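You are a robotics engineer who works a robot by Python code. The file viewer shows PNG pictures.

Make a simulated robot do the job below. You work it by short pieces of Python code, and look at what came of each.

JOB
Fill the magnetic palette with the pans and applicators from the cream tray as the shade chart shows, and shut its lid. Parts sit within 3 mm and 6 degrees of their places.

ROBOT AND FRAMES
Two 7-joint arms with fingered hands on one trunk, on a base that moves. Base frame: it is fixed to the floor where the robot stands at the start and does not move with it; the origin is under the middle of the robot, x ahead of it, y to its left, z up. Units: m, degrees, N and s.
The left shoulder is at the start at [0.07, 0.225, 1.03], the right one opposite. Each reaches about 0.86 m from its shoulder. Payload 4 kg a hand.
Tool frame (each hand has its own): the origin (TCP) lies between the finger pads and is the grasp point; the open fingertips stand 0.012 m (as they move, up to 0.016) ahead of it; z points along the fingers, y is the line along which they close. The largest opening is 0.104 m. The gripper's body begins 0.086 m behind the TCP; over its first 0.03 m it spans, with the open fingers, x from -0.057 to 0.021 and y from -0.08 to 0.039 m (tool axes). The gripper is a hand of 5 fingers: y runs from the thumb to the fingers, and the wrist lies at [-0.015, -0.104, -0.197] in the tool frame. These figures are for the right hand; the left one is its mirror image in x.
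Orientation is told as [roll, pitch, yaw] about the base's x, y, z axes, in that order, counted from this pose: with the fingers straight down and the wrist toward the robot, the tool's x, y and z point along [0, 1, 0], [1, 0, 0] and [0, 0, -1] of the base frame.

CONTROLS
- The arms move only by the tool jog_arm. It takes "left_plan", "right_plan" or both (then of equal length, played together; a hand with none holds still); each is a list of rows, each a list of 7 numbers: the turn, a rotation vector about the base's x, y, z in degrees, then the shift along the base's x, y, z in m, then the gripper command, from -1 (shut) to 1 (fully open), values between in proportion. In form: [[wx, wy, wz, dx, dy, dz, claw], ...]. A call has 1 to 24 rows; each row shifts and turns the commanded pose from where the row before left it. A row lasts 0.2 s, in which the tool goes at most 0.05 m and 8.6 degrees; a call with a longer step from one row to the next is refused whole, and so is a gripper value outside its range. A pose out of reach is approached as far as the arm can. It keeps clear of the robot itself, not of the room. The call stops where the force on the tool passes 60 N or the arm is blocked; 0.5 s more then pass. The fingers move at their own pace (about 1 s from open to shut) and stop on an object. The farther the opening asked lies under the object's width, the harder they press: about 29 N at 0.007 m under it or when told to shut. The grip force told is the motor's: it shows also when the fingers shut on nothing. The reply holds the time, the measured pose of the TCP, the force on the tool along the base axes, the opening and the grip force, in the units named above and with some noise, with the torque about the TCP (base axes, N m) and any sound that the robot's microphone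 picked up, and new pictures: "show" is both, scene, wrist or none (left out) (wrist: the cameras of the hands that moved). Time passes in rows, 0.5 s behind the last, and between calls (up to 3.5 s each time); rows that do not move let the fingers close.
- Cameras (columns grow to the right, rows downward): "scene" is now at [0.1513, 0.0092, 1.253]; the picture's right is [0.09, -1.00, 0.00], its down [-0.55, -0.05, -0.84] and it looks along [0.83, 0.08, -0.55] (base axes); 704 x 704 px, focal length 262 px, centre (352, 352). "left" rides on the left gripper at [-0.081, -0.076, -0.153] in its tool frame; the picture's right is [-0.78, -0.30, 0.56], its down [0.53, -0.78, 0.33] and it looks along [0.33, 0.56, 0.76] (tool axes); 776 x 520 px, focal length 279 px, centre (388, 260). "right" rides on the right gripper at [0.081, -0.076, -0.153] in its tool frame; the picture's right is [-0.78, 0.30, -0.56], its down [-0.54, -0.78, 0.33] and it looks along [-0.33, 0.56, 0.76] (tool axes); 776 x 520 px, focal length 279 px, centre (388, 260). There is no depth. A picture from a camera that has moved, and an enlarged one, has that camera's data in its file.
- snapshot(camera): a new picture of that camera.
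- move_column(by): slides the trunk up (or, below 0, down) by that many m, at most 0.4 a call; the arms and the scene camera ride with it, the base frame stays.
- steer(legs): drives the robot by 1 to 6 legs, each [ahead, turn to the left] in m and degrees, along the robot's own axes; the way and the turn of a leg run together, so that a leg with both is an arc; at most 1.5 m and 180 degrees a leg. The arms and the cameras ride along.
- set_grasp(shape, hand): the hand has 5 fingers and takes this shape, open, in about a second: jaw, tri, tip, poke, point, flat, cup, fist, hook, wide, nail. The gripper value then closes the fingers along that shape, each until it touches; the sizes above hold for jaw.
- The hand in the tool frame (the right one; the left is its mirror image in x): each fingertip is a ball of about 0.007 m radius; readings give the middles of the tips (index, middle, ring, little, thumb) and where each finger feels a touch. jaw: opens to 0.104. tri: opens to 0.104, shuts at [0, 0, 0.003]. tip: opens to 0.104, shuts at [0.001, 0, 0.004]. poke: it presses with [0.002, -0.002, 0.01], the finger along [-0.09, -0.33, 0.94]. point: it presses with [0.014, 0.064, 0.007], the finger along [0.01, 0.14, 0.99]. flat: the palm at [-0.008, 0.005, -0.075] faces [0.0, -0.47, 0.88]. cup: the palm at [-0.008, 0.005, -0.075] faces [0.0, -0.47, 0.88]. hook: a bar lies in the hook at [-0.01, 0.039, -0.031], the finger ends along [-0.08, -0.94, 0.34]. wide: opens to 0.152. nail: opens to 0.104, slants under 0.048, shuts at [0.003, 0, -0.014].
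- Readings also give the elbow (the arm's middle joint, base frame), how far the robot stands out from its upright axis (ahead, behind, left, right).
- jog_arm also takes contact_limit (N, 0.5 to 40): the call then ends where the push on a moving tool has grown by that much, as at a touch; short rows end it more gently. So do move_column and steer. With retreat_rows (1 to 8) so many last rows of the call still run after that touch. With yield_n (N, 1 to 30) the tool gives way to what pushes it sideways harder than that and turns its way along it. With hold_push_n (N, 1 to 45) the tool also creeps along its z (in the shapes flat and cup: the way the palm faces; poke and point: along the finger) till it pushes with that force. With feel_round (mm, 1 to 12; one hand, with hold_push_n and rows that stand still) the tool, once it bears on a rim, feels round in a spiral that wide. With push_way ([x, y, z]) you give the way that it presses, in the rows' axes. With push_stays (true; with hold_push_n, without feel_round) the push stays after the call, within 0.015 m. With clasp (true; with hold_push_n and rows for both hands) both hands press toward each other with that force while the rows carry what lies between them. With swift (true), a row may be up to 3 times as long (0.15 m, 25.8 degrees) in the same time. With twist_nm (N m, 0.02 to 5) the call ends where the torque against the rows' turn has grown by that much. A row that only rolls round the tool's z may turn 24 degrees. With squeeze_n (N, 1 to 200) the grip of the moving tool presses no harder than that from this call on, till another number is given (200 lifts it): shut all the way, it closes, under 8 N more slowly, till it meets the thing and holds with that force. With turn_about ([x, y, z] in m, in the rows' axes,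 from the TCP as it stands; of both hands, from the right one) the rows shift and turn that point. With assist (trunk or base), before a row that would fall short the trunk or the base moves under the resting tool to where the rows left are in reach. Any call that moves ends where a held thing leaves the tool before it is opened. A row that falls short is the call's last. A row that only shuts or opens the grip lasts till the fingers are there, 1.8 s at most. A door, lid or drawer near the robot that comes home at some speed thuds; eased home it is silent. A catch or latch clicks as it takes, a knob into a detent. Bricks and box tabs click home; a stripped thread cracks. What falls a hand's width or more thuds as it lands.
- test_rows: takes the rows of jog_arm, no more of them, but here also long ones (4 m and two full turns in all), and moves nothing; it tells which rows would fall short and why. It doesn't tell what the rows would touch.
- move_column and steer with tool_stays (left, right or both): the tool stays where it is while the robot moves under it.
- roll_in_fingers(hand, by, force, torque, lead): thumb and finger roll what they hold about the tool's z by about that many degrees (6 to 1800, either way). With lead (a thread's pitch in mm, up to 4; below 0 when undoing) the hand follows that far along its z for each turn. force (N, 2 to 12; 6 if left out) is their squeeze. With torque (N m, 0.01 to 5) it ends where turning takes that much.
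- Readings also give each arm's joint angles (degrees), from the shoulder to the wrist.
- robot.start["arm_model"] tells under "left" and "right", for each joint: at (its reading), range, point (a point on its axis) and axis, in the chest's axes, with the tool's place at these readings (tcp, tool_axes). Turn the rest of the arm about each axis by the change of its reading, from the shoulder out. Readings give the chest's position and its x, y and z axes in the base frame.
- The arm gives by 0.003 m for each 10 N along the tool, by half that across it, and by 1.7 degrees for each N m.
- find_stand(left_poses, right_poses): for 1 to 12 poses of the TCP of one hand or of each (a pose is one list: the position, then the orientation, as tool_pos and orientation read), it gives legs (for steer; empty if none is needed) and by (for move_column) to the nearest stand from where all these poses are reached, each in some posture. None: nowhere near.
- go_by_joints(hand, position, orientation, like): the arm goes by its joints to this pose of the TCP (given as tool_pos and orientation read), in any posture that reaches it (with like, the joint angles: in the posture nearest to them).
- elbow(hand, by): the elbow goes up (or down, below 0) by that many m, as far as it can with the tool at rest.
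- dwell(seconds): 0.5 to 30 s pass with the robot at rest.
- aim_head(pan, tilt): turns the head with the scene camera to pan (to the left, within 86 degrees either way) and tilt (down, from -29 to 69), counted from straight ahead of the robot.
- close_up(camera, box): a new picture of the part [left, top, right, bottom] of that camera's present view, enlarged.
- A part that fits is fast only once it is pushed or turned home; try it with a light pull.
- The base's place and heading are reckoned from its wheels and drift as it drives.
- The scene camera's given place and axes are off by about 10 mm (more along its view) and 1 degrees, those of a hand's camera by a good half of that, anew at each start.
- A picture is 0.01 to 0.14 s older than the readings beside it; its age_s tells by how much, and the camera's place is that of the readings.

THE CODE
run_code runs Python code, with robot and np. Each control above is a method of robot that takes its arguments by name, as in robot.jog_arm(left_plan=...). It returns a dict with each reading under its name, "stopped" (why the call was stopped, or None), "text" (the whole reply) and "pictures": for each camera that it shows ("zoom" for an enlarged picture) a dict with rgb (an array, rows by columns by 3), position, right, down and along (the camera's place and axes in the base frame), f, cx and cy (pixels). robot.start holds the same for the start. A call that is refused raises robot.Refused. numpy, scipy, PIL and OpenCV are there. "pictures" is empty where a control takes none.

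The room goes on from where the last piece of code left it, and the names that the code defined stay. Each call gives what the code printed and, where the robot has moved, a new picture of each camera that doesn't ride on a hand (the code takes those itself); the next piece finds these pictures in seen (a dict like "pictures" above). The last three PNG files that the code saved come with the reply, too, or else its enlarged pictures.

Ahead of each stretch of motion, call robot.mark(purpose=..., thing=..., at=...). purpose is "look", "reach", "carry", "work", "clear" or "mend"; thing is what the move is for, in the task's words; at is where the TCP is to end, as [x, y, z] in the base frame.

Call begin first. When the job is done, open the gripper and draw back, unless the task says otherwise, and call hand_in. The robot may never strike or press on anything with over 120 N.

Request:
begin()

```text
The code runs in /workdir/runs/start0.
time: 0.0
left_tool_pos: [0.5417, 0.287, 1.041]
left_orientation: [0.0, 0.0, 0.0]
left_wrist_force: [0.0, -0.2, 0.5]
left_torque: [0.01, 0.0, -0.01]
left_width: 0.1037
left_finger_force: 0.0
left_shape: jaw
left_fingertips: [[-0.0054, 0.058, 0.0034], [0.0113, 0.0594, 0.0044], [0.0278, 0.0596, 0.0001], [0.0431, 0.0573, -0.0194], [-0.0004, -0.0587, 0.0018]]
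left_joint angles: [79.4, 46.3, -33.3, 103.2, 62.0, -112.3, 35.3]
left_elbow: [0.304, 0.4573, 1.0018]
right_tool_pos: [0.5629, -0.2004, 0.9856]
right_orientation: [0.0, -0.1, -0.1]
right_wrist_force: [-1.3, 0.2, 0.9]
right_torque: [-0.02, 0.01, 0.0]
right_width: 0.1037
right_finger_force: 0.0
right_shape: jaw
right_fingertips: [[0.0059, 0.0579, 0.0034], [-0.011, 0.0598, 0.0037], [-0.0277, 0.0588, -0.0001], [-0.043, 0.0573, -0.0195], [-0.0002, -0.0593, 0.002]]
right_joint angles: [83.8, 42.9, -52.9, 105.6, -118.3, 101.5, -130.4]
right_elbow: [0.3253, -0.4406, 1.0172]
trunk travel left (down, up): [-0.525, 0.415]
robot x, y, heading: [-0.0019, 0.0012, 0.1]
stands out: [0.64, 0.27, 0.537, 0.517]
chest position: [0.001, 0.0007, 1.0297]
chest axes: [[1.0, 0.0, -0.0002], [0.0, 1.0, 0.0], [0.0002, 0.0, 1.0]]
head pan, tilt: [5.3, 33.3]
at 0 s; pictures: scene
```

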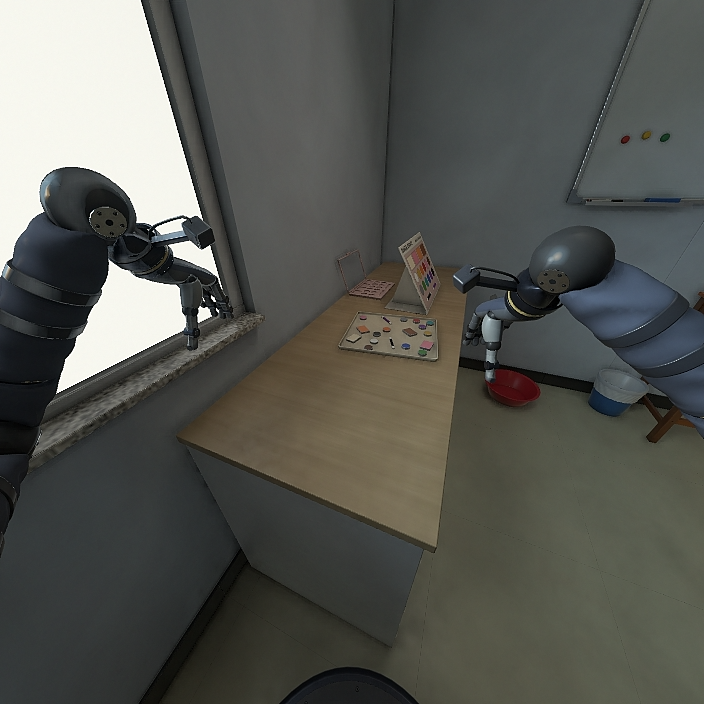

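```python
from PIL import Image
import cv2
s=robot.start
print(s.keys())
p=s['pictures']['scene']
print({k:v for k,v in p.items() if k!='rgb'})
print(s['arm_model'])
z=robot.close_up(camera='scene',box=[325,225,465,365])
print(z['text'])
Image.fromarray(z['pictures']['zoom']['rgb']).save('a.png')
r=robot.snapshot(camera='right'); Image.fromarray(r['pictures']['right']['rgb']).save('b.png')
r=robot.snapshot(camera='left'); Image.fromarray(r['pictures']['left']['rgb']).save('c.png')
```

```text
dict_keys(['stopped', 'text', 'time', 'left_tool_pos', 'left_orientation', 'left_wrist_force', 'left_torque', 'left_width', 'left_finger_force', 'left_shape', 'left_fingertips', 'left_joint angles', 'left_elbow', 'right_tool_pos', 'right_orientation', 'right_wrist_force', 'right_torque', 'right_width', 'right_finger_force', 'right_shape', 'right_fingertips', 'right_joint angles', 'right_elbow', 'trunk travel left (down, up)', 'robot x, y, heading', 'stands out', 'chest position', 'chest axes', 'head pan, tilt', 'pictures', 'arm_model'])
{'position': array([0.1513, 0.0092, 1.253 ]), 'right': array([ 0.0919, -0.9958,  0.    ]), 'down': array([-0.5475, -0.0505, -0.8353]), 'along': array([ 0.8317,  0.0767, -0.5498]), 'f': 262.1, 'cx': 352.0, 'cy': 352.0, 'age_s': 0.094}
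{'left': {'at': [79.44, 46.29, -33.32, 103.16, 61.96, -112.32, 35.27], 'range': [[-66.0, 170.0], [-23.0, 147.0], [-147.0, 147.0], [2.0, 144.0], [-164.0, 164.0], [-115.0, 115.0], [-172.0, 172.0]], 'point': [[0.0698, 0.155, 0.0001], [0.0698, 0.225, 0.0001], [0.1371, 0.2965, -0.0124], [0.3049, 0.4559, -0.0267], [0.3577, 0.4153, 0.0495], [0.4367, 0.3026, 0.2092], [0.4698, 0.3026, 0.1653]], 'axis': [[0.0, -1.0, 0.0], [0.1831, 0.0, 0.9831], [-0.6794, -0.7228, 0.1265], [0.4932, -0.5774, -0.6507], [-0.3745, 0.5342, -0.7579], [-0.4612, -0.8164, -0.3476], [-0.6019, 0.0001, 0.7986]], 'slides': [False, False, False, False, False, False, False], 'tcp': [0.5411, 0.2876, 0.012], 'tool_axes': [[0.0001, 1.0, 0.0], [1.0, -0.0001, 0.0001], [0.0001, 0.0, -1.0]]}, 'right': {'at': [83.81, 42.86, -52.93, 105.58, -118.29, 101.55, -130.42], 'range': [[-66.0, 170.0], [-23.0, 147.0], [-147.0, 147.0], [2.0, 144.0], [-164.0, 164.0], [-115.0, 115.0], [-172.0, 172.0]], 'point': [[0.0698, -0.155, 0.0001], [0.0698, -0.225, 0.0001], [0.142, -0.2924, -0.0077], [0.3224, -0.4378, -0.0151], [0.378, -0.3737, 0.04], [0.4595, -0.2165, 0.1543], [0.4926, -0.2164, 0.1104]], 'axis': [[0.0, -1.0, 0.0], [-0.1076, 0.0, -0.9942], [0.7288, -0.6802, -0.0789], [-0.3218, -0.4419, 0.8374], [0.3864, 0.7461, 0.5422], [-0.6086, 0.648, -0.4579], [0.6016, 0.0006, -0.7988]], 'slides': [False, False, False, False, False, False, False], 'tcp': [0.5639, -0.2014, -0.0429], 'tool_axes': [[-0.0008, 1.0, 0.0002], [1.0, 0.0008, -0.0002], [-0.0002, 0.0002, -1.0]]}}
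5.03 times; it has an f, cx and cy of its own
at 0 s; pictures: a.png, b.png, c.png
```

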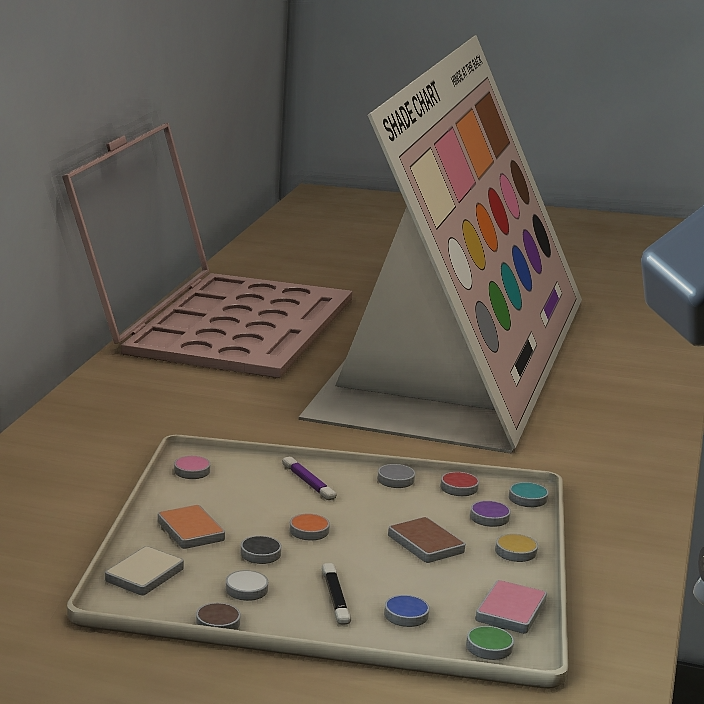

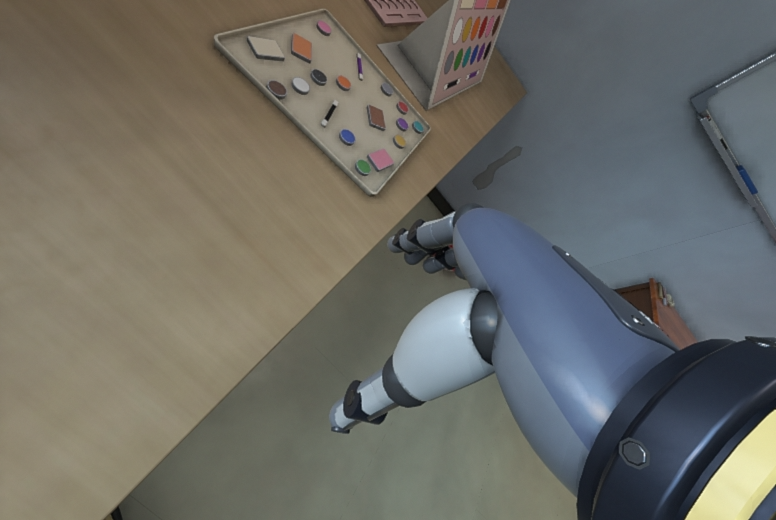

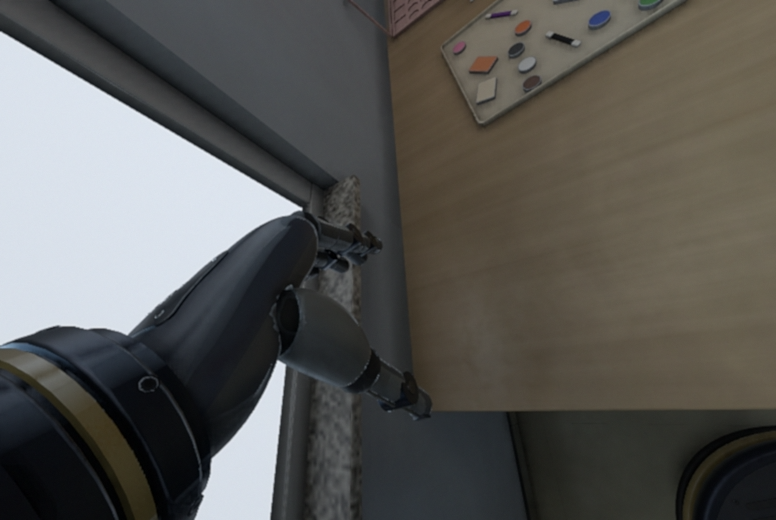

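```python
def ray(p,u,v):
    d=np.array(p['along'])+np.array(p['right'])*(u-p['cx'])/p['f']+np.array(p['down'])*(v-p['cy'])/p['f']
    return np.array(p['position']),d/np.linalg.norm(d)
def onz(p,u,v,z):
    o,d=ray(p,u,v); return o+d*(z-o[2])/d[2]
def tri(obs):
    A=np.zeros((3,3));b=np.zeros(3)
    for p,u,v in obs:
        o,d=ray(p,u,v);M=np.eye(3)-np.outer(d,d);A+=M;b+=M@o
    x=np.linalg.solve(A,b)
    res=[np.linalg.norm(np.cross(x-ray(p,u,v)[0],ray(p,u,v)[1])) for p,u,v in obs]
    return x,res
def proj(p,X):
    d=np.array(X)-np.array(p['position']);zz=d@np.array(p['along'])
    return np.stack([p['cx']+p['f']*(d@np.array(p['right']))/zz,p['cy']+p['f']*(d@np.array(p['down']))/zz],-1)
def save(p,n): Image.fromarray(p['rgb']).save(n)
np.set_printoptions(precision=4,suppress=True,linewidth=160)
Z0=z['pictures']['zoom']
R0=robot.snapshot(camera='right')['pictures']['right'];L0=robot.snapshot(camera='left')['pictures']['left'];S0=p
for n,a,b,c in [('blue',(407,607),(347,136),(600,19)),('white',(247,582),(301,85),(528,64)),('pink',(192,464),(324,27),(459,47)),('cream',(145,565),(266,47),(487,90)),('green',(490,639),(363,166),(648,3))]:
    print(n,tri([(Z0,*a),(R0,*b),(L0,*c)]), tri([(R0,*b),(L0,*c)]))
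```

```text
blue (array([ 0.9097, -0.1085,  0.7936]), [np.float64(0.008138123830241569), np.float64(0.004683181742580941), np.float64(0.003689961113507828)]) (array([ 0.9106, -0.1119,  0.7958]), [np.float64(0.0007573466054974355), np.float64(0.0007573466054977666)])
white (array([ 0.9365, -0.0024,  0.792 ]), [np.float64(0.008990180863854114), np.float64(0.0046920985697748215), np.float64(0.004690532075163156)]) (array([ 0.936, -0.006,  0.796]), [np.float64(0.0007518345399141823), np.float64(0.0007518345399139177)])
pink (array([1.1205, 0.0451, 0.7934]), [np.float64(0.011182967515224377), np.float64(0.005793036604425812), np.float64(0.0056219221476779034)]) (array([1.1199, 0.041 , 0.7984]), [np.float64(0.0006045560812284787), np.float64(0.0006045560812284299)])
cream (array([0.9515, 0.0701, 0.7931]), [np.float64(0.008371158536894413), np.float64(0.004162046691121401), np.float64(0.004715795625706468)]) (array([0.9499, 0.0667, 0.7979]), [np.float64(0.0006603173404801703), np.float64(0.0006603173404801918)])
green (array([ 0.8816, -0.159 ,  0.7873]), [np.float64(0.006366126341010409), np.float64(0.005057056314404434), np.float64(0.0022366213368065764)]) (array([ 0.8836, -0.1628,  0.7872]), [np.float64(0.0020772864030591674), np.float64(0.00207728640305907)])
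at 0 s; pictures: none, as the robot has not moved
```

```python
zt=0.785
for n,uv in [('tab near L',(177,435)),('tab near R',(436,546)),('far L',(383,263)),('R edge',(464,330)),('R edge2',(450,440))]:
    print(n,onz(S0,*uv,zt))
for n,uv in [('tab far R',(527,94)),('edge',(400,230)),('edge',(115,510))]:
    print(n,onz(R0,*uv,zt))
for n,uv in [('tray',(70,615)),('tray',(563,682)),('tray',(560,478)),('tray',(168,440)),('chart',(300,417)),('chart',(515,450)),('chart',(582,300)),('pal',(117,352)),('pal',(280,377)),('pal',(352,298))]:
    print(n,onz(Z0,*uv,zt))
z=robot.close_up(camera='scene',box=[330,240,400,310]); save(z['pictures']['zoom'],'a.png')
z=robot.close_up(camera='scene',box=[380,225,470,315]); save(z['pictures']['zoom'],'b.png')
z=robot.close_up(camera='right',box=[340,0,540,134]); save(z['pictures']['zoom'],'c.png')
```

```text
tab near L [0.4944 0.4262 0.785 ]
tab near R [ 0.334  -0.1029  0.785 ]
far L [ 1.9597 -0.0329  0.785 ]
R edge [ 1.0459 -0.327   0.785 ]
R edge2 [ 0.5359 -0.167   0.785 ]
tab far R [ 1.9336 -0.6183  0.785 ]
edge [ 0.8181 -0.2772  0.785 ]
edge [ 0.394  -0.1331  0.785 ]
tray [0.8836 0.1206 0.785 ]
tray [ 0.8351 -0.1916  0.785 ]
tray [ 1.1207 -0.239   0.785 ]
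tray [1.163  0.0754 0.785 ]
chart [ 1.2204 -0.0352  0.785 ]
chart [ 1.1699 -0.2111  0.785 ]
chart [ 1.5522 -0.3362  0.785 ]
pal [1.3582 0.1387 0.785 ]
pal [ 1.3096 -0.0179  0.785 ]
pal [ 1.5362 -0.0939  0.785 ]
at 0 s; pictures: a.png, b.png, c.png
```

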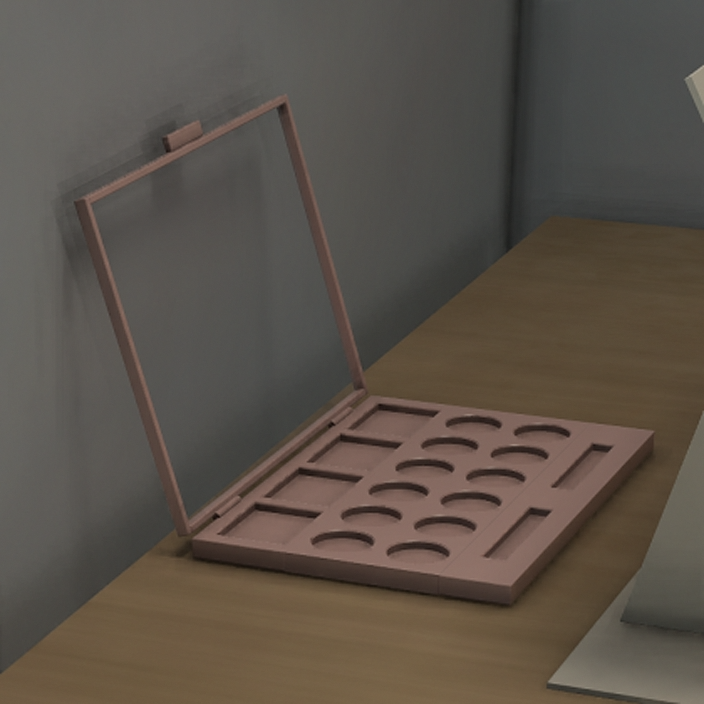

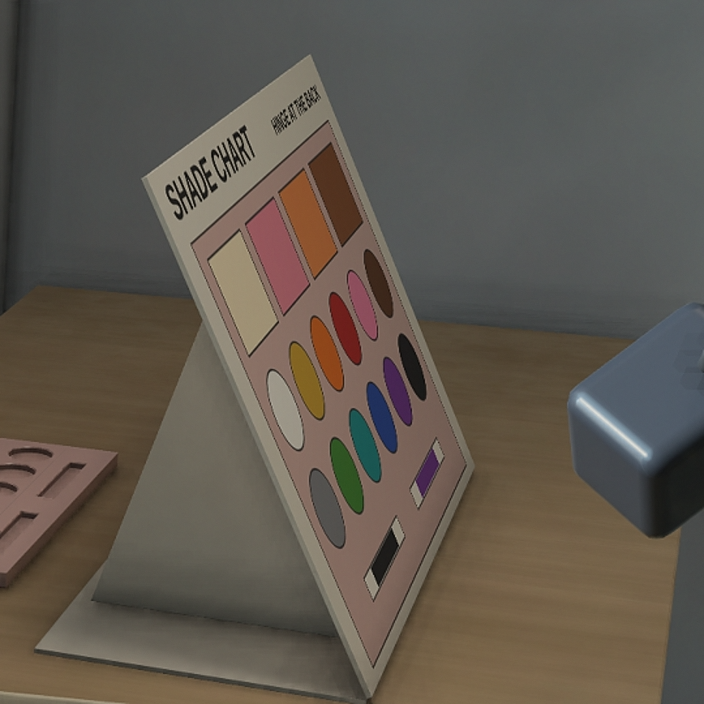

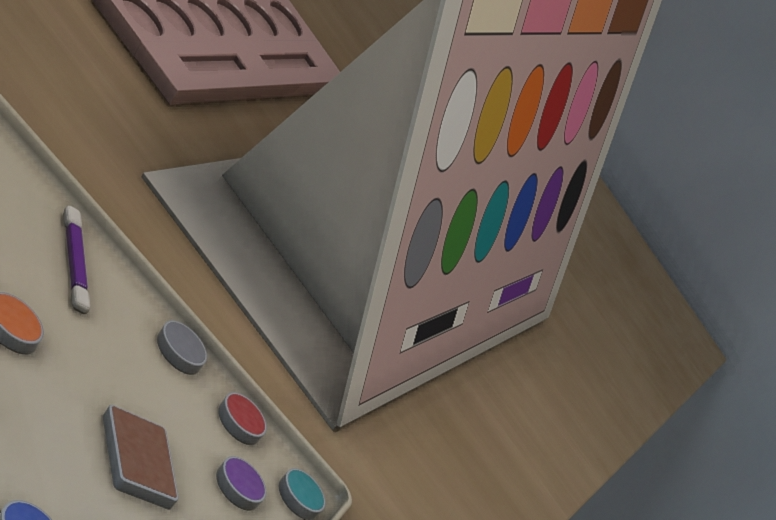

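```python
ZL=robot.close_up(camera='left',box=[320,0,520,134])['pictures']['zoom']; save(ZL,'a.png')
ZR=robot.close_up(camera='right',box=[200,0,500,201])['pictures']['zoom']; save(ZR,'b.png')
ZS=robot.close_up(camera='scene',box=[400,180,704,484])['pictures']['zoom']; save(ZS,'c.png')
ZR1=z['pictures']['zoom']
```

```text
at 0 s; pictures: a.png, b.png, c.png
```

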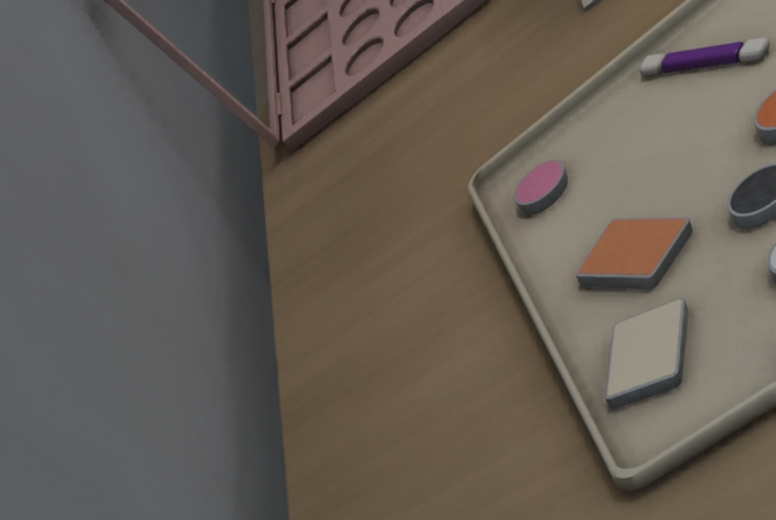

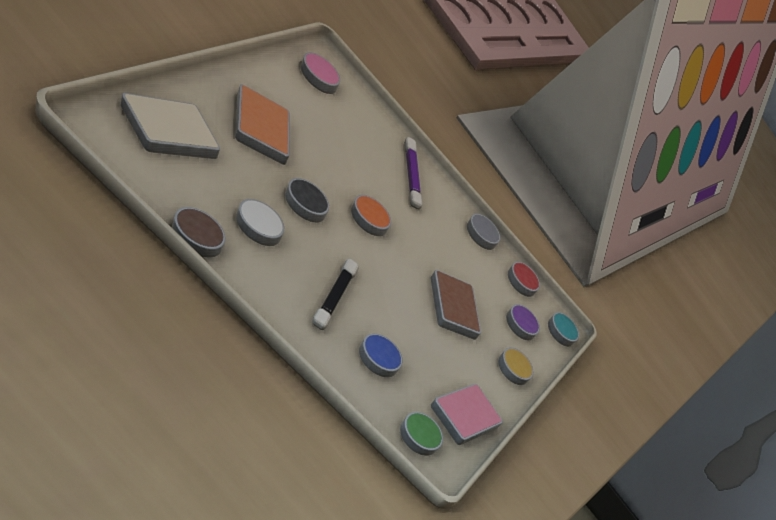

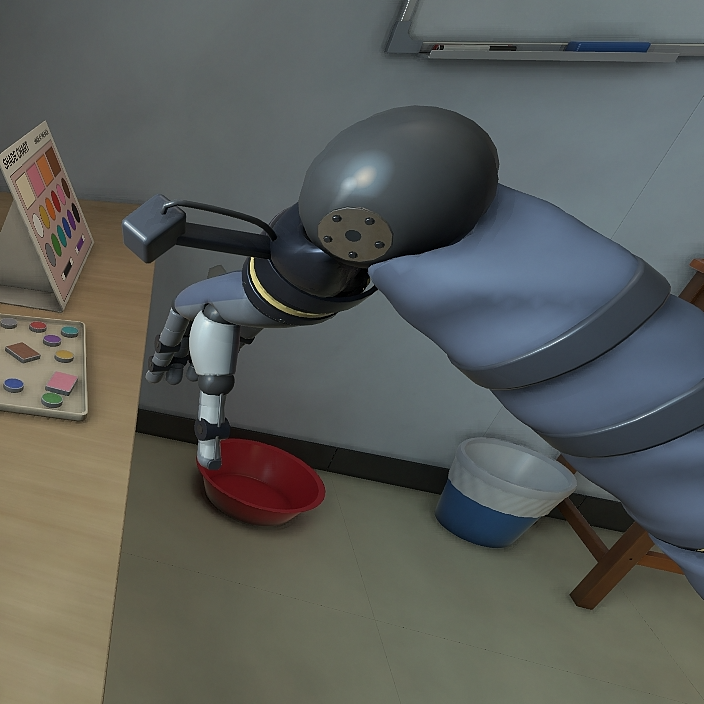

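```python
ZC=robot.close_up(camera='scene',box=[380,225,470,315])['pictures']['zoom']
ZP=robot.close_up(camera='scene',box=[330,240,400,310])['pictures']['zoom']
O=np.array([0.334,-0.103]);ang=np.radians(-17.9);ea=np.array([np.cos(ang),np.sin(ang)]);eb=np.array([-ea[1],ea[0]])
def T(X): return np.array([(X[:2]-O)@ea,(X[:2]-O)@eb,X[2]])
for n,o in [('chart BL',[(ZC,370,697),(ZR1,338,428)]),('chart BR',[(ZC,475,467),(ZR1,549,318)]),('chart back L',[(ZC,37,651),(ZR1,143,174),(ZL,584,9)]),
  ('white',[(ZC,285,410),(ZR1,457,119)]),('brown',[(ZC,378,284),(ZR1,605,100)]),('pal FL',[(ZP,511,588),(ZR1,175,91)]),('pal BL',[(ZP,193,543),(ZL,283,140)])]:
    x,r=tri(o);print(n,T(x),np.array(r))
for n,uv in [('pal FL',(511,588)),('pal FR',(654,431)),('pal BL',(193,543)),('pal BR',(368,395))]:
    print(n,T(onz(ZP,*uv,0.797)))
def ona(p,u,v,a):
    o,d=ray(p,u,v); t=(a-(o[:2]-O)@ea)/(d[:2]@ea); return o+t*d
print('chart TL',T(ona(ZC,143,178,0.83)),T(ona(ZC,370,697,0.83)))
print('lid TL',T(ona(ZP,78,202,0.9)),T(ona(ZP,185,535,0.9)))
for n,uv in [('bowl',(265,520)),('bucket',(480,545)),('easel',(583,605)),('wallbase',(400,488)),('wallbase',(150,437))]:
    print(n,T(onz(ZS,*uv,0)))
print('robot',T(np.zeros(3)))
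for uv in [(247,563),(391,647),(140,700)]: print(T(onz(S0,*uv,0)))
```

```text
chart BL [1.097  0.1825 0.6672] [0.0015 0.0015]
chart BR [1.3542 0.1544 0.7563] [0.0129 0.0129]
chart back L [0.8427 0.3341 0.7861] [0.0123 0.0076 0.0049]
white [0.9883 0.242  0.8928] [0.0101 0.0101]
brown [1.1693 0.2186 0.9231] [0.0129 0.0129]
pal FL [1.021  0.4162 0.7518] [0.008 0.008]
pal BL [0.8743 0.5256 0.8125] [0.01 0.01]
pal FL [0.8912 0.3774 0.797 ]
pal FR [1.1284 0.3756 0.797 ]
pal BL [0.8856 0.5334 0.797 ]
pal BR [1.125  0.5345 0.797 ]
chart TL [0.83   0.3029 1.0354] [0.83   0.1549 0.786 ]
lid TL [0.9    0.5959 0.9448] [0.9    0.5439 0.7944]
bowl [ 1.3821 -0.4465  0.    ]
bucket [ 1.5069 -0.9814  0.    ]
easel [ 1.3624 -1.1457  0.    ]
wallbase [ 1.6986 -0.8383  0.    ]
wallbase [ 1.672  -0.1172  0.    ]
robot [-0.3495 -0.0046  0.    ]
[0.0001 0.5865 0.    ]
[0.0082 0.0072 0.    ]
[-0.3757  0.6436  0.    ]
at 0 s; pictures: 013_zoom.png, 014_zoom.png
```

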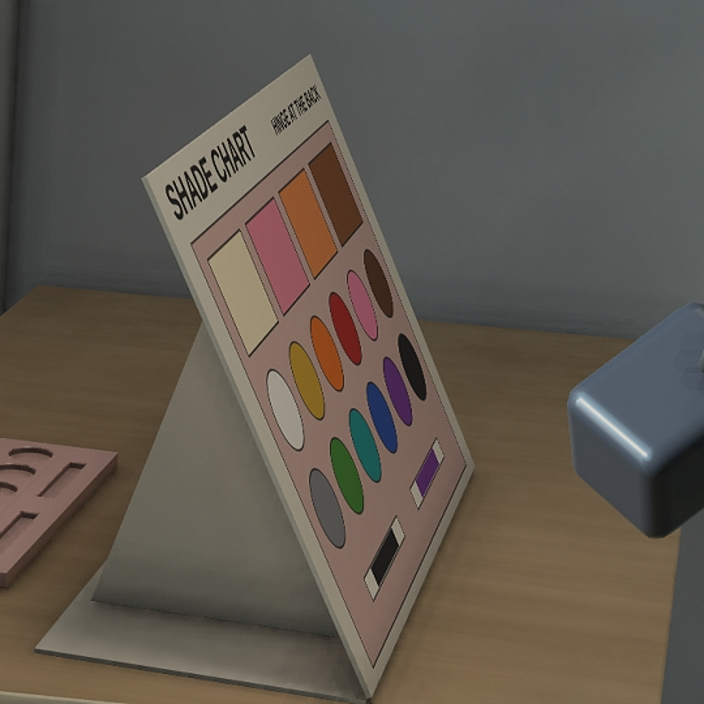

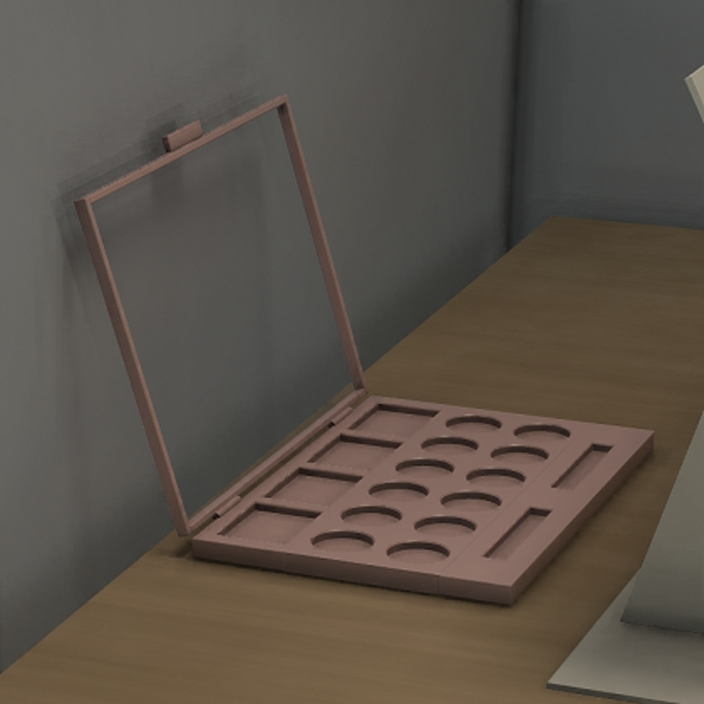

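```python
robot.mark(purpose='look',thing='floor on the way to the table front',at=[0.563,-0.2,0.986])
r=robot.aim_head(pan=-45,tilt=45)
print(r['text'])
S1=r['pictures']['scene']
```

```text
time: 1.6
left_tool_pos: [0.5417, 0.2869, 1.041]
left_orientation: [0.0, 0.0, 0.0]
left_wrist_force: [-0.1, 0.0, 0.3]
left_torque: [0.02, -0.01, 0.03]
left_width: 0.1037
left_finger_force: 0.0
left_shape: jaw
left_fingertips: [[-0.0054, 0.058, 0.0034], [0.0113, 0.0594, 0.0044], [0.0278, 0.0596, 0.0001], [0.0431, 0.0573, -0.0194], [-0.0004, -0.0587, 0.0018]]
left_joint angles: [79.4, 46.3, -33.3, 103.2, 62.0, -112.3, 35.3]
left_elbow: [0.304, 0.4573, 1.0018]
right_tool_pos: [0.5629, -0.2004, 0.9857]
right_orientation: [0.0, -0.1, -0.1]
right_wrist_force: [0.3, 0.0, -0.1]
right_torque: [0.02, 0.01, 0.0]
right_width: 0.1037
right_finger_force: 0.0
right_shape: jaw
right_fingertips: [[0.0059, 0.0579, 0.0034], [-0.011, 0.0598, 0.0037], [-0.0277, 0.0588, -0.0001], [-0.043, 0.0573, -0.0195], [-0.0002, -0.0593, 0.002]]
right_joint angles: [83.8, 42.9, -52.9, 105.6, -118.3, 101.5, -130.4]
right_elbow: [0.3253, -0.4406, 1.0172]
trunk travel left (down, up): [-0.525, 0.415]
robot x, y, heading: [-0.0019, 0.0012, 0.1]
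stands out: [0.64, 0.27, 0.537, 0.517]
chest position: [0.001, 0.0007, 1.0297]
chest axes: [[1.0, 0.0, -0.0002], [0.0, 1.0, 0.0], [0.0002, 0.0, 1.0]]
head pan, tilt: [-45.1, 45.0]
at 2 s; pictures: scene
```

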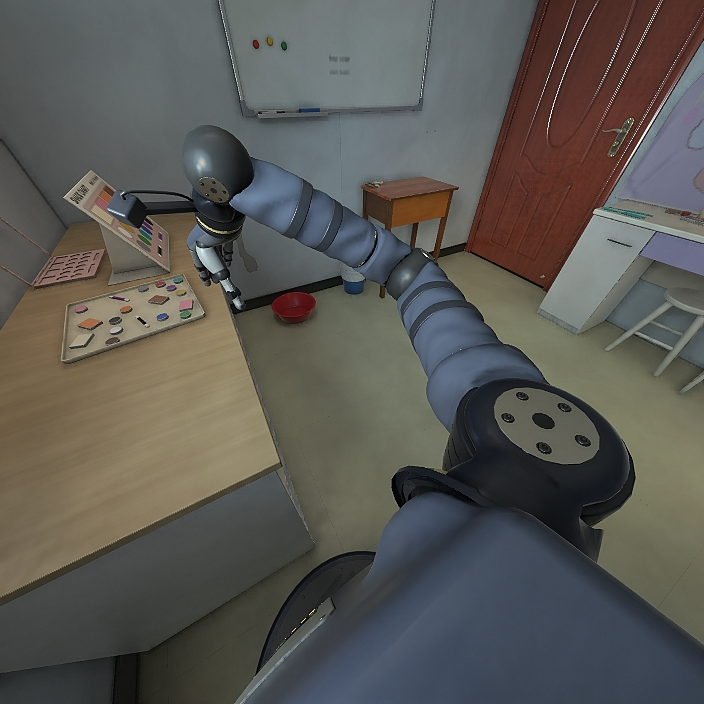

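```python
ZF=robot.close_up(camera='scene',box=[130,290,430,590])['pictures']['zoom']; save(ZF,'a.png')
Z2=robot.close_up(camera='scene',box=[0,160,210,370])['pictures']['zoom']; save(Z2,'b.png')
from scipy.spatial.transform import Rotation as Rot
AM=robot.start['arm_model']
def fk(hand,q):
    m=AM[hand];R=np.eye(3);t=np.zeros(3);pts=[]
    for i in range(7):
        p0=np.array(m['point'][i]);ax=np.array(m['axis'][i]);ax=ax/np.linalg.norm(ax)
        pts.append(R@p0+t)
        Ri=Rot.from_rotvec(ax*np.radians(q[i]-m['at'][i])).as_matrix()
        t=R@(p0-Ri@p0)+t;R=R@Ri
    return R@np.array(m['tcp'])+t, R@np.array(m['tool_axes']).T, np.array(pts)
print(fk('left',AM['left']['at']))
print(fk('left',[0,0,0,0,0,0,0]))
print(T(onz(S1,315,543,0)),T(onz(S1,281,465,0.785)),T(onz(S1,207,232,0.785)))
for uv in [(582,333),(540,313),(620,355),(655,375)]: print(T(onz(S1,*uv,0)))
```

```text
(array([0.5411, 0.2876, 0.012 ]), array([[ 0.0001,  1.    ,  0.0001],
       [ 1.    , -0.0001,  0.    ],
       [ 0.    ,  0.0001, -1.    ]]), array([[ 0.0698,  0.155 ,  0.0001],
       [ 0.0698,  0.225 ,  0.0001],
       [ 0.1371,  0.2965, -0.0124],
       [ 0.3049,  0.4559, -0.0267],
       [ 0.3577,  0.4153,  0.0495],
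       [ 0.4367,  0.3026,  0.2092],
       [ 0.4698,  0.3026,  0.1653]]))
(array([ 0.0345,  0.2099, -0.8603]), array([[ 0.0001,  0.7987, -0.6017],
       [ 1.    , -0.0001, -0.    ],
       [-0.0001, -0.6017, -0.7987]]), array([[ 0.0698,  0.155 ,  0.0001],
       [ 0.0698,  0.225 ,  0.0001],
       [ 0.0699,  0.2249, -0.0989],
       [ 0.0898,  0.2249, -0.3299],
       [ 0.0699,  0.225 , -0.4291],
       [ 0.0698,  0.2249, -0.6399],
       [ 0.0698,  0.2249, -0.6949]]))
[0.0173 0.0067 0.    ] [-0.0066 -0.0062  0.785 ] [ 1.148  -0.0069  0.785 ]
[ 0.2947 -2.1514  0.    ]
[ 0.5893 -2.0998  0.    ]
[ 0.0467 -2.1511  0.    ]
[-0.1468 -2.1534  0.    ]
at 2 s; pictures: a.png, b.png
```

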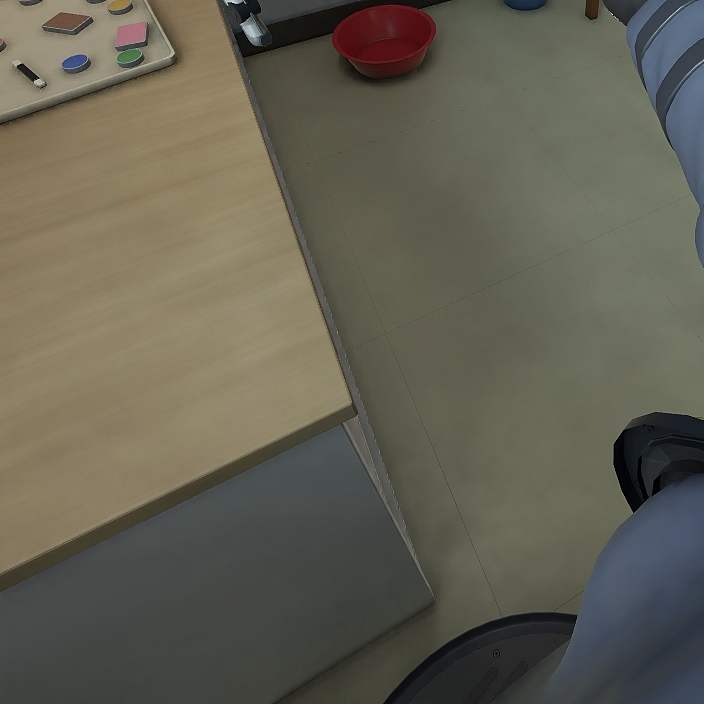

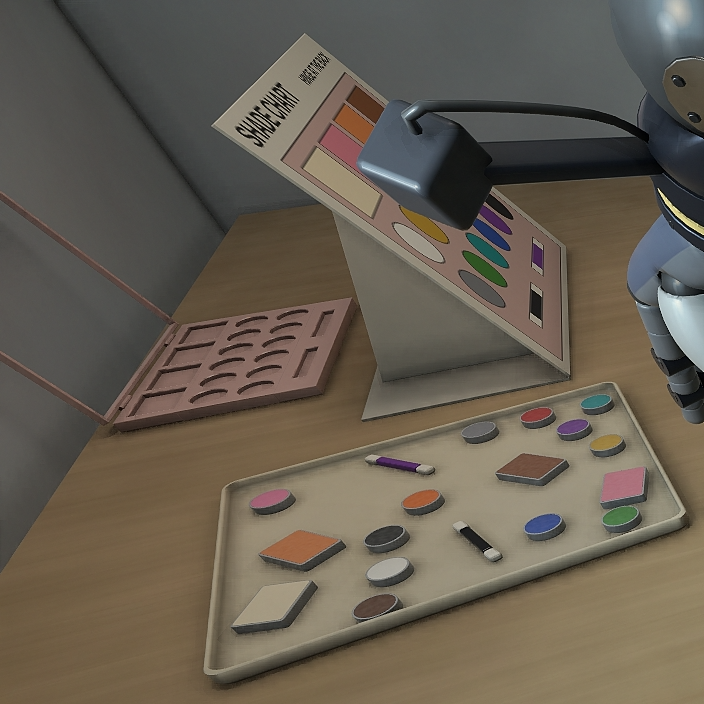

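```python
def zero_axes(hand):
    m=AM[hand];R=np.eye(3);axs=[]
    for i in range(7):
        ax=np.array(m['axis'][i]);ax=ax/np.linalg.norm(ax)
        axs.append(R@ax)
        R=R@Rot.from_rotvec(ax*np.radians(-m['at'][i])).as_matrix()
    return np.array(axs)
print(zero_axes('left'))
tcp0,Rt0,P0=fk('left',[0]*7)
print(Rt0.T@(P0[5]-tcp0), Rt0.T@(P0[6]-tcp0))
```

```text
[[ 0.     -1.      0.    ]
 [ 1.      0.      0.0002]
 [-0.0002  0.0001  1.    ]
 [-0.0001 -1.      0.    ]
 [-0.0001  0.      1.    ]
 [-0.0001 -1.      0.0001]
 [-0.0001  0.0001  1.    ]]
[ 0.015  -0.1044 -0.1972] [ 0.015  -0.0713 -0.1533]
at 2 s; pictures: none, as the robot has not moved
```

```python
SH=np.array([0.0698,0.225,0.0]);U=np.array([0.02,0,-0.33]);F=np.array([-0.02,0,-0.31]);WT=np.array([0.015,-0.1044,-0.1972])
RNG=np.array(AM['left']['range'])
def Ry(d): d=np.radians(d);return np.array([[np.cos(d),0,np.sin(d)],[0,1,0],[-np.sin(d),0,np.cos(d)]])
def Rz(d): d=np.radians(d);return np.array([[np.cos(d),-np.sin(d),0],[np.sin(d),np.cos(d),0],[0,0,1]])
def Rx(d): d=np.radians(d);return np.array([[1,0,0],[0,np.cos(d),-np.sin(d)],[0,np.sin(d),np.cos(d)]])
R00=np.array([[0,1,0],[1,0,0],[0,0,-1.]]).T
q4s=np.linspace(8,150,600);d4=np.array([np.linalg.norm(U+Ry(-q)@F) for q in q4s])
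def ikl(P,R,sw):
    """left arm, chest frame; sw: swivel deg, 0=elbow up, +=to the left looking from shoulder to wrist"""
    W=P+R@WT;v=W-SH;d=np.linalg.norm(v)
    if d>d4[0] or d<d4[-1]: return []
    q4=np.interp(-d,-d4,q4s);w=U+Ry(-q4)@F;e1=w/np.linalg.norm(w);e2=U-(U@e1)*e1;e2/=np.linalg.norm(e2)
    n=v/d;up=np.array([0,0,1.])-n[2]*n;up/=np.linalg.norm(up);lf=np.cross(up,n)
    m=up*np.cos(np.radians(sw))+lf*np.sin(np.radians(sw))
    Rs=np.c_[n,m,np.cross(n,m)]@np.c_[e1,e2,np.cross(e1,e2)].T
    E=SH+Rs@U
    q2=np.degrees(np.arcsin(-Rs[1,2]));q1=-np.degrees(np.arctan2(Rs[0,2],Rs[2,2]));q3=np.degrees(np.arctan2(Rs[1,0],Rs[1,1]))
    Rw=(Rs@Ry(-q4)).T@R@Rt0.T
    b=np.degrees(np.arccos(np.clip(Rw[2,2],-1,1)));a=np.degrees(np.arctan2(Rw[1,2],Rw[0,2]));c=np.degrees(np.arctan2(Rw[2,1],-Rw[2,0]))
    wr=lambda x:(x+180)%360-180
    out=[]
    for s3 in ([q1,q2,q3],[wr(q1+180),180-q2,wr(q3+180)]):
        for w3 in ([a,-b,c],[wr(a+180),b,wr(c+180)]):
            q=np.array(s3+[q4]+w3);mg=np.min(np.minimum(q-RNG[:,0],RNG[:,1]-q))
            if mg>0: out.append((q,mg,E,W))
    return out
for sw in (60,75,90,105):
    print(sw,[ (o[0].round(0),o[2].round(3)) for o in ikl(np.array([0.5411,0.2876,0.012]),R00,sw)])
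# obstacles in table frame
def segd(p,a,b):
    a=np.array(a);b=np.array(b);t=np.clip(((p-a)@(b-a))/((b-a)@(b-a)),0,1);return np.linalg.norm(p-(a+t[:,None]*(b-a)),axis=1)
from matplotlib.path import Path
CH=dict(poly=[(0.155,0.785),(0.303,1.037),(0.307,1.033),(0.27,0.96),(0.305,0.785)],a=(0.82,1.18))
LID=dict(poly=[(0.54,0.797),(0.592,0.947),(0.599,0.945),(0.547,0.795)],a=(0.88,1.14))
def dist(X,ob):
    p=X[:,1:];pl=ob['poly'];d=np.min([segd(p,pl[i],pl[(i+1)%len(pl)]) for i in range(len(pl))],0)
    ins=Path(pl).contains_points(p);da=np.maximum(0,np.maximum(ob['a'][0]-X[:,0],X[:,0]-ob['a'][1]))
    return np.where(ins,np.where(da>0,da,-d),np.hypot(d,da))
HS=np.array([[0.015,-0.1044,-0.1972,0.04],[0.015,-0.0713,-0.1533,0.043],[-0.081,-0.076,-0.153,0.03],[-0.04,-0.076,-0.16,0.02],[0.035,-0.02,-0.10,0.025],[0.0,-0.03,-0.10,0.03],[0.04,0.02,-0.06,0.018],[0,0.03,-0.06,0.018],[0,0.025,-0.02,0.01],[0,-0.035,-0.03,0.012]])
def Rtool(psi,tau=0,pit=0): return Rz(psi)@Rx(tau)@Ry(pit)@R00
def evalpose(stand,P,R,sw):
    a0,b0,th,zs=stand;Rb=Rz(th);o=np.array([a0,b0,zs])
    sols=ikl(Rb.T@(P-o),Rb.T@R,sw);res=[]
    for q,mg,E,W in sols:
        E=Rb@E+o;W=Rb@W+o;S=Rb@SH+o;t=np.linspace(0,1,12)[:,None]
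        arm=np.r_[S+(E-S)*t,E+(W-E)*t];rad=np.r_[np.full(12,0.055),np.linspace(0.05,0.038,12)]
        h=P+HS[:,:3]@R.T
        res.append(dict(q=q.round(0),mg=round(mg),d=round(np.linalg.norm(W-S),3),arm=round(np.min(dist(arm,CH)-rad),3),hand=round(np.min(dist(h,CH)-HS[:,3]),3),lid=round(np.min(dist(h,LID)-HS[:,3]),3)))
    return res
st=(0.9,-0.295,35,1.32)
for n,P,psi,tau in [('r3L',(0.915,0.425,0.8),0,0),('r3R',(1.10,0.425,0.8),0,0),('r2L',(0.915,0.46,0.8),30,0),('r2R',(1.1,0.46,0.8),30,0),('rectL',(0.925,0.505,0.8),0,10),('rectR',(1.09,0.505,0.8),0,10),('rectR90',(1.09,0.505,0.8),90,0),('app',(1.06,0.395,0.8),-90,0),('cream',(0.535,0.355,0.8),100,0),('teal',(0.76,0.12,0.8),90,0),('green',(0.54,0.11,0.8),90,0)]:
    for sw in (0,45,90):
        print(n,sw,evalpose(st,np.array(P),Rtool(psi,tau),sw))
```

```text
60 [(array([ 160.,   46., -147.,  103.,  108.,  -56.,   40.]), array([0.167, 0.456, 0.216])), (array([ 160.,   46., -147.,  103.,  -72.,   56., -140.]), array([0.167, 0.456, 0.216])), (array([-20., 134.,  33., 103., 108., -56.,  40.]), array([0.167, 0.456, 0.216])), (array([ -20.,  134.,   33.,  103.,  -72.,   56., -140.]), array([0.167, 0.456, 0.216]))]
75 [(array([ 148.,   55., -127.,  103.,   98.,  -68.,   43.]), array([0.189, 0.485, 0.166])), (array([ 148.,   55., -127.,  103.,  -82.,   68., -137.]), array([0.189, 0.485, 0.166])), (array([-32., 125.,  53., 103.,  98., -68.,  43.]), array([0.189, 0.485, 0.166])), (array([ -32.,  125.,   53.,  103.,  -82.,   68., -137.]), array([0.189, 0.485, 0.166]))]
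90 [(array([ 129.,   59., -101.,  103.,   88.,  -80.,   44.]), array([0.217, 0.499, 0.112])), (array([ 129.,   59., -101.,  103.,  -92.,   80., -136.]), array([0.217, 0.499, 0.112])), (array([-51., 121.,  79., 103.,  88., -80.,  44.]), array([0.217, 0.499, 0.112])), (array([ -51.,  121.,   79.,  103.,  -92.,   80., -136.]), array([0.217, 0.499, 0.112]))]
105 [(array([106.,  59., -72., 103.,  80., -92.,  43.]), array([0.248, 0.497, 0.058])), (array([ 106.,   59.,  -72.,  103., -100.,   92., -137.]), array([0.248, 0.497, 0.058]))]
Traceback (most recent call last):
  File "code9", line 33, in <module>
    from matplotlib.path import Path
ModuleNotFoundError: No module named 'matplotlib'
at 2 s; pictures: none, as the robot has not moved
```

```python
def inpoly(pl,p):
    ins=np.zeros(len(p),bool)
    for i in range(len(pl)):
        (x1,y1),(x2,y2)=pl[i],pl[(i+1)%len(pl)]
        if y1==y2: continue
        ins^=((y1>p[:,1])!=(y2>p[:,1]))&(p[:,0]<(x2-x1)*(p[:,1]-y1)/(y2-y1)+x1)
    return ins
CH=dict(poly=[(0.155,0.785),(0.303,1.037),(0.307,1.033),(0.27,0.96),(0.305,0.785)],a=(0.82,1.18))
LID=dict(poly=[(0.54,0.797),(0.592,0.947),(0.599,0.945),(0.547,0.795)],a=(0.88,1.14))
def dist(X,ob):
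    p=X[:,1:];pl=ob['poly'];d=np.min([segd(p,pl[i],pl[(i+1)%len(pl)]) for i in range(len(pl))],0)
    ins=inpoly(pl,p);da=np.maximum(0,np.maximum(ob['a'][0]-X[:,0],X[:,0]-ob['a'][1]))
    return np.where(ins,np.where(da>0,da,-d),np.hypot(d,da))
HS=np.array([[0.015,-0.1044,-0.1972,0.04],[0.015,-0.0713,-0.1533,0.043],[-0.081,-0.076,-0.153,0.03],[-0.04,-0.076,-0.16,0.02],[0.035,-0.02,-0.10,0.025],[0.0,-0.03,-0.10,0.03],[0.04,0.02,-0.06,0.018],[0,0.03,-0.06,0.018],[0,0.025,-0.02,0.01],[0,-0.035,-0.03,0.012]])
def Rtool(psi,tau=0,pit=0): return Rz(psi)@Rx(tau)@Ry(pit)@R00
def evalpose(stand,P,R,sw):
    a0,b0,th,zs=stand;Rb=Rz(th);o=np.array([a0,b0,zs])
    sols=ikl(Rb.T@(P-o),Rb.T@R,sw);res=[]
    for q,mg,E,W in sols:
        if q[1]>90 or q[5]>0: continue
        E=Rb@E+o;W=Rb@W+o;S=Rb@SH+o;t=np.linspace(0,1,12)[:,None]
        arm=np.r_[S+(E-S)*t,E+(W-E)*t];rad=np.r_[np.full(12,0.055),np.linspace(0.05,0.038,12)]
        h=P+HS[:,:3]@R.T
        res.append(dict(q=q.round(0),mg=round(mg),d=float(round(np.linalg.norm(W-S),3)),arm=float(round(np.min(dist(arm,CH)-rad),3)),hand=float(round(np.min(dist(h,CH)-HS[:,3]),3)),lid=float(round(np.min(dist(h,LID)-HS[:,3]),3))))
    return res
st=(0.95,-0.295,35,1.30)
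for n,P,psi,tau in [('r3L',(0.915,0.425,0.8),0,0),('r3R',(1.10,0.425,0.8),0,0),('r2L',(0.915,0.46,0.8),30,0),('r2R',(1.1,0.46,0.8),30,0),('rectL',(0.925,0.505,0.8),0,10),('rectR',(1.09,0.505,0.8),0,10),('rectR90',(1.09,0.505,0.8),90,0),('app',(1.06,0.395,0.8),-90,0),('cream',(0.535,0.355,0.8),100,0),('teal',(0.76,0.12,0.8),90,0),('green',(0.54,0.11,0.8),90,0)]:
    for sw in (0,45,90):
        print(n,sw,evalpose(st,np.array(P),Rtool(psi,tau),sw))
```

```text
r3L 0 []
r3L 45 []
r3L 90 [{'q': array([  0.,  62., -14.,  50., 118., -56., -91.]), 'mg': 46, 'd': 0.598, 'arm': 0.014, 'hand': 0.039, 'lid': 0.073}]
r3R 0 []
r3R 45 []
r3R 90 [{'q': array([ 37.,  55., -54.,  46., 118., -45., -75.]), 'mg': 44, 'd': 0.605, 'arm': -0.002, 'hand': 0.039, 'lid': 0.073}]
r2L 0 []
r2L 45 []
r2L 90 [{'q': array([ -7.,  62.,  -8.,  57., 107., -36., -57.]), 'mg': 55, 'd': 0.58, 'arm': 0.007, 'hand': 0.046, 'lid': 0.036}]
r2R 0 []
r2R 45 []
r2R 90 [{'q': array([ 33.,  57., -53.,  53.,  93., -28., -29.]), 'mg': 51, 'd': 0.59, 'arm': -0.008, 'hand': 0.046, 'lid': 0.036}]
rectL 0 []
rectL 45 []
rectL 90 [{'q': array([  29.,   58.,  -39.,   22.,  128.,  -56., -110.]), 'mg': 20, 'd': 0.636, 'arm': 0.008, 'hand': 0.092, 'lid': 0.01}]
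rectR 0 []
rectR 45 []
rectR 90 []
rectR90 0 []
rectR90 45 [{'q': array([  72.,   49., -128.,   52.,   57.,  -32.,  100.]), 'mg': 19, 'd': 0.594, 'arm': 0.015, 'hand': 0.06, 'lid': 0.007}]
rectR90 90 [{'q': array([ 43.,  51., -65.,  52.,  34., -47.,  78.]), 'mg': 50, 'd': 0.594, 'arm': -0.013, 'hand': 0.06, 'lid': 0.007}]
app 0 []
app 45 []
app 90 []
cream 0 []
cream 45 []
cream 90 [{'q': array([-55.,  36.,  49.,  67.,  66., -26.,   5.]), 'mg': 11, 'd': 0.556, 'arm': 0.243, 'hand': 0.163, 'lid': 0.349}]
teal 0 []
teal 45 []
teal 90 [{'q': array([-62.,  -5.,  34., 123.,   8., -34.,  35.]), 'mg': 4, 'd': 0.342, 'arm': 0.202, 'hand': 0.055, 'lid': 0.395}]
green 0 []
green 45 []
green 90 [{'q': array([-63.,  -4.,  62.,  93.,  83., -32., -40.]), 'mg': 3, 'd': 0.471, 'arm': 0.34, 'hand': 0.245, 'lid': 0.511}]
at 2 s; pictures: none, as the robot has not moved
```

```python
robot.mark(purpose='reach',thing='table front with tray and palette',at=[0.9,-0.25,1.04])
r=robot.steer(legs=[[0,-88],[0.25,0],[0.668,85]])
print(r['text'])
r=robot.aim_head(pan=42,tilt=28)
S2=r['pictures']['scene']
L2=robot.snapshot(camera='left')['pictures']['left'];save(L2,'a.png')
```

```text
time: 11.4
left_tool_pos: [0.9699, -0.4008, 1.0421]
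left_orientation: [0.0, 0.0, -1.6]
left_wrist_force: [0.0, 0.1, -0.1]
left_torque: [0.02, -0.03, -0.01]
left_width: 0.104
left_finger_force: 0.1
left_shape: jaw
left_fingertips: [[-0.0054, 0.058, 0.0034], [0.0113, 0.0594, 0.0044], [0.0278, 0.0596, 0.0001], [0.0431, 0.0573, -0.0194], [-0.0004, -0.0587, 0.0018]]
left_joint angles: [79.4, 46.3, -33.3, 103.2, 61.9, -112.3, 35.3]
left_elbow: [0.739, -0.2244, 1.0021]
right_tool_pos: [0.9768, -0.8901, 0.9868]
right_orientation: [0.0, 0.0, -1.7]
right_wrist_force: [0.6, -0.2, 0.2]
right_torque: [0.0, 0.01, 0.02]
right_width: 0.1037
right_finger_force: 0.1
right_shape: jaw
right_fingertips: [[0.0059, 0.0579, 0.0034], [-0.011, 0.0598, 0.0037], [-0.0277, 0.0588, -0.0001], [-0.043, 0.0573, -0.0195], [-0.0002, -0.0593, 0.002]]
right_joint angles: [83.9, 42.9, -53.0, 105.6, -118.2, 101.5, -130.4]
right_elbow: [0.7306, -1.1168, 1.0145]
trunk travel left (down, up): [-0.525, 0.415]
robot x, y, heading: [0.4239, -0.6728, -1.8]
stands out: [0.64, 0.27, 0.537, 0.518]
chest position: [0.4207, -0.6726, 1.0299]
chest axes: [[0.9996, -0.0299, 0.0], [0.0299, 0.9996, 0.0], [0.0, 0.0, 1.0]]
head pan, tilt: [-45.1, 45.0]
cut short: leg 3
at 13 s; pictures: scene, a.png
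```

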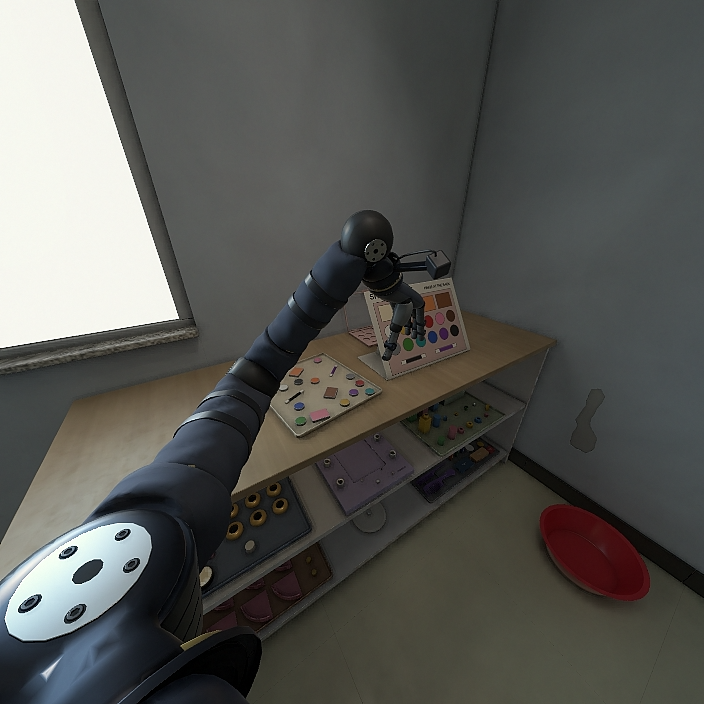

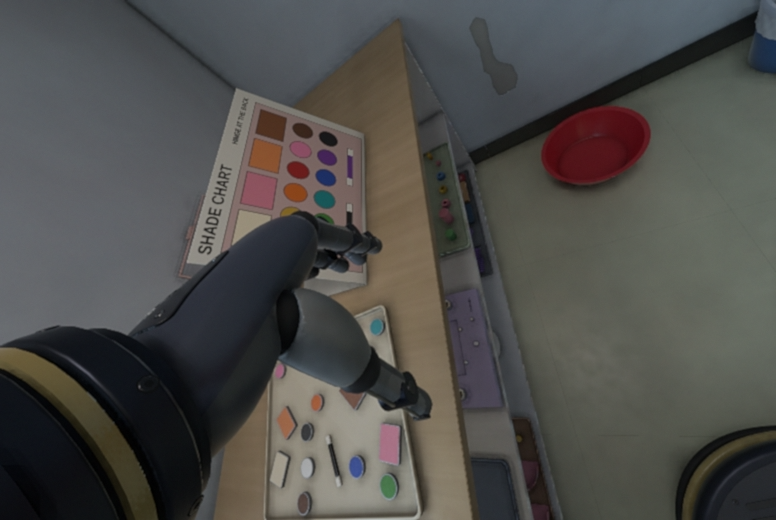

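```python
Z3=robot.close_up(camera='scene',box=[330,255,480,405])['pictures']['zoom']; save(Z3,'a.png')
ZL3=robot.close_up(camera='left',box=[140,70,470,291])['pictures']['zoom']; save(ZL3,'b.png')
Z4=robot.close_up(camera='scene',box=[255,320,395,460])['pictures']['zoom']; save(Z4,'c.png')
print(T(np.array([0.4239,-0.6728,0])))
```

```text
[ 0.2607 -0.5146  0.    ]
at 13 s; pictures: a.png, b.png, c.png
```

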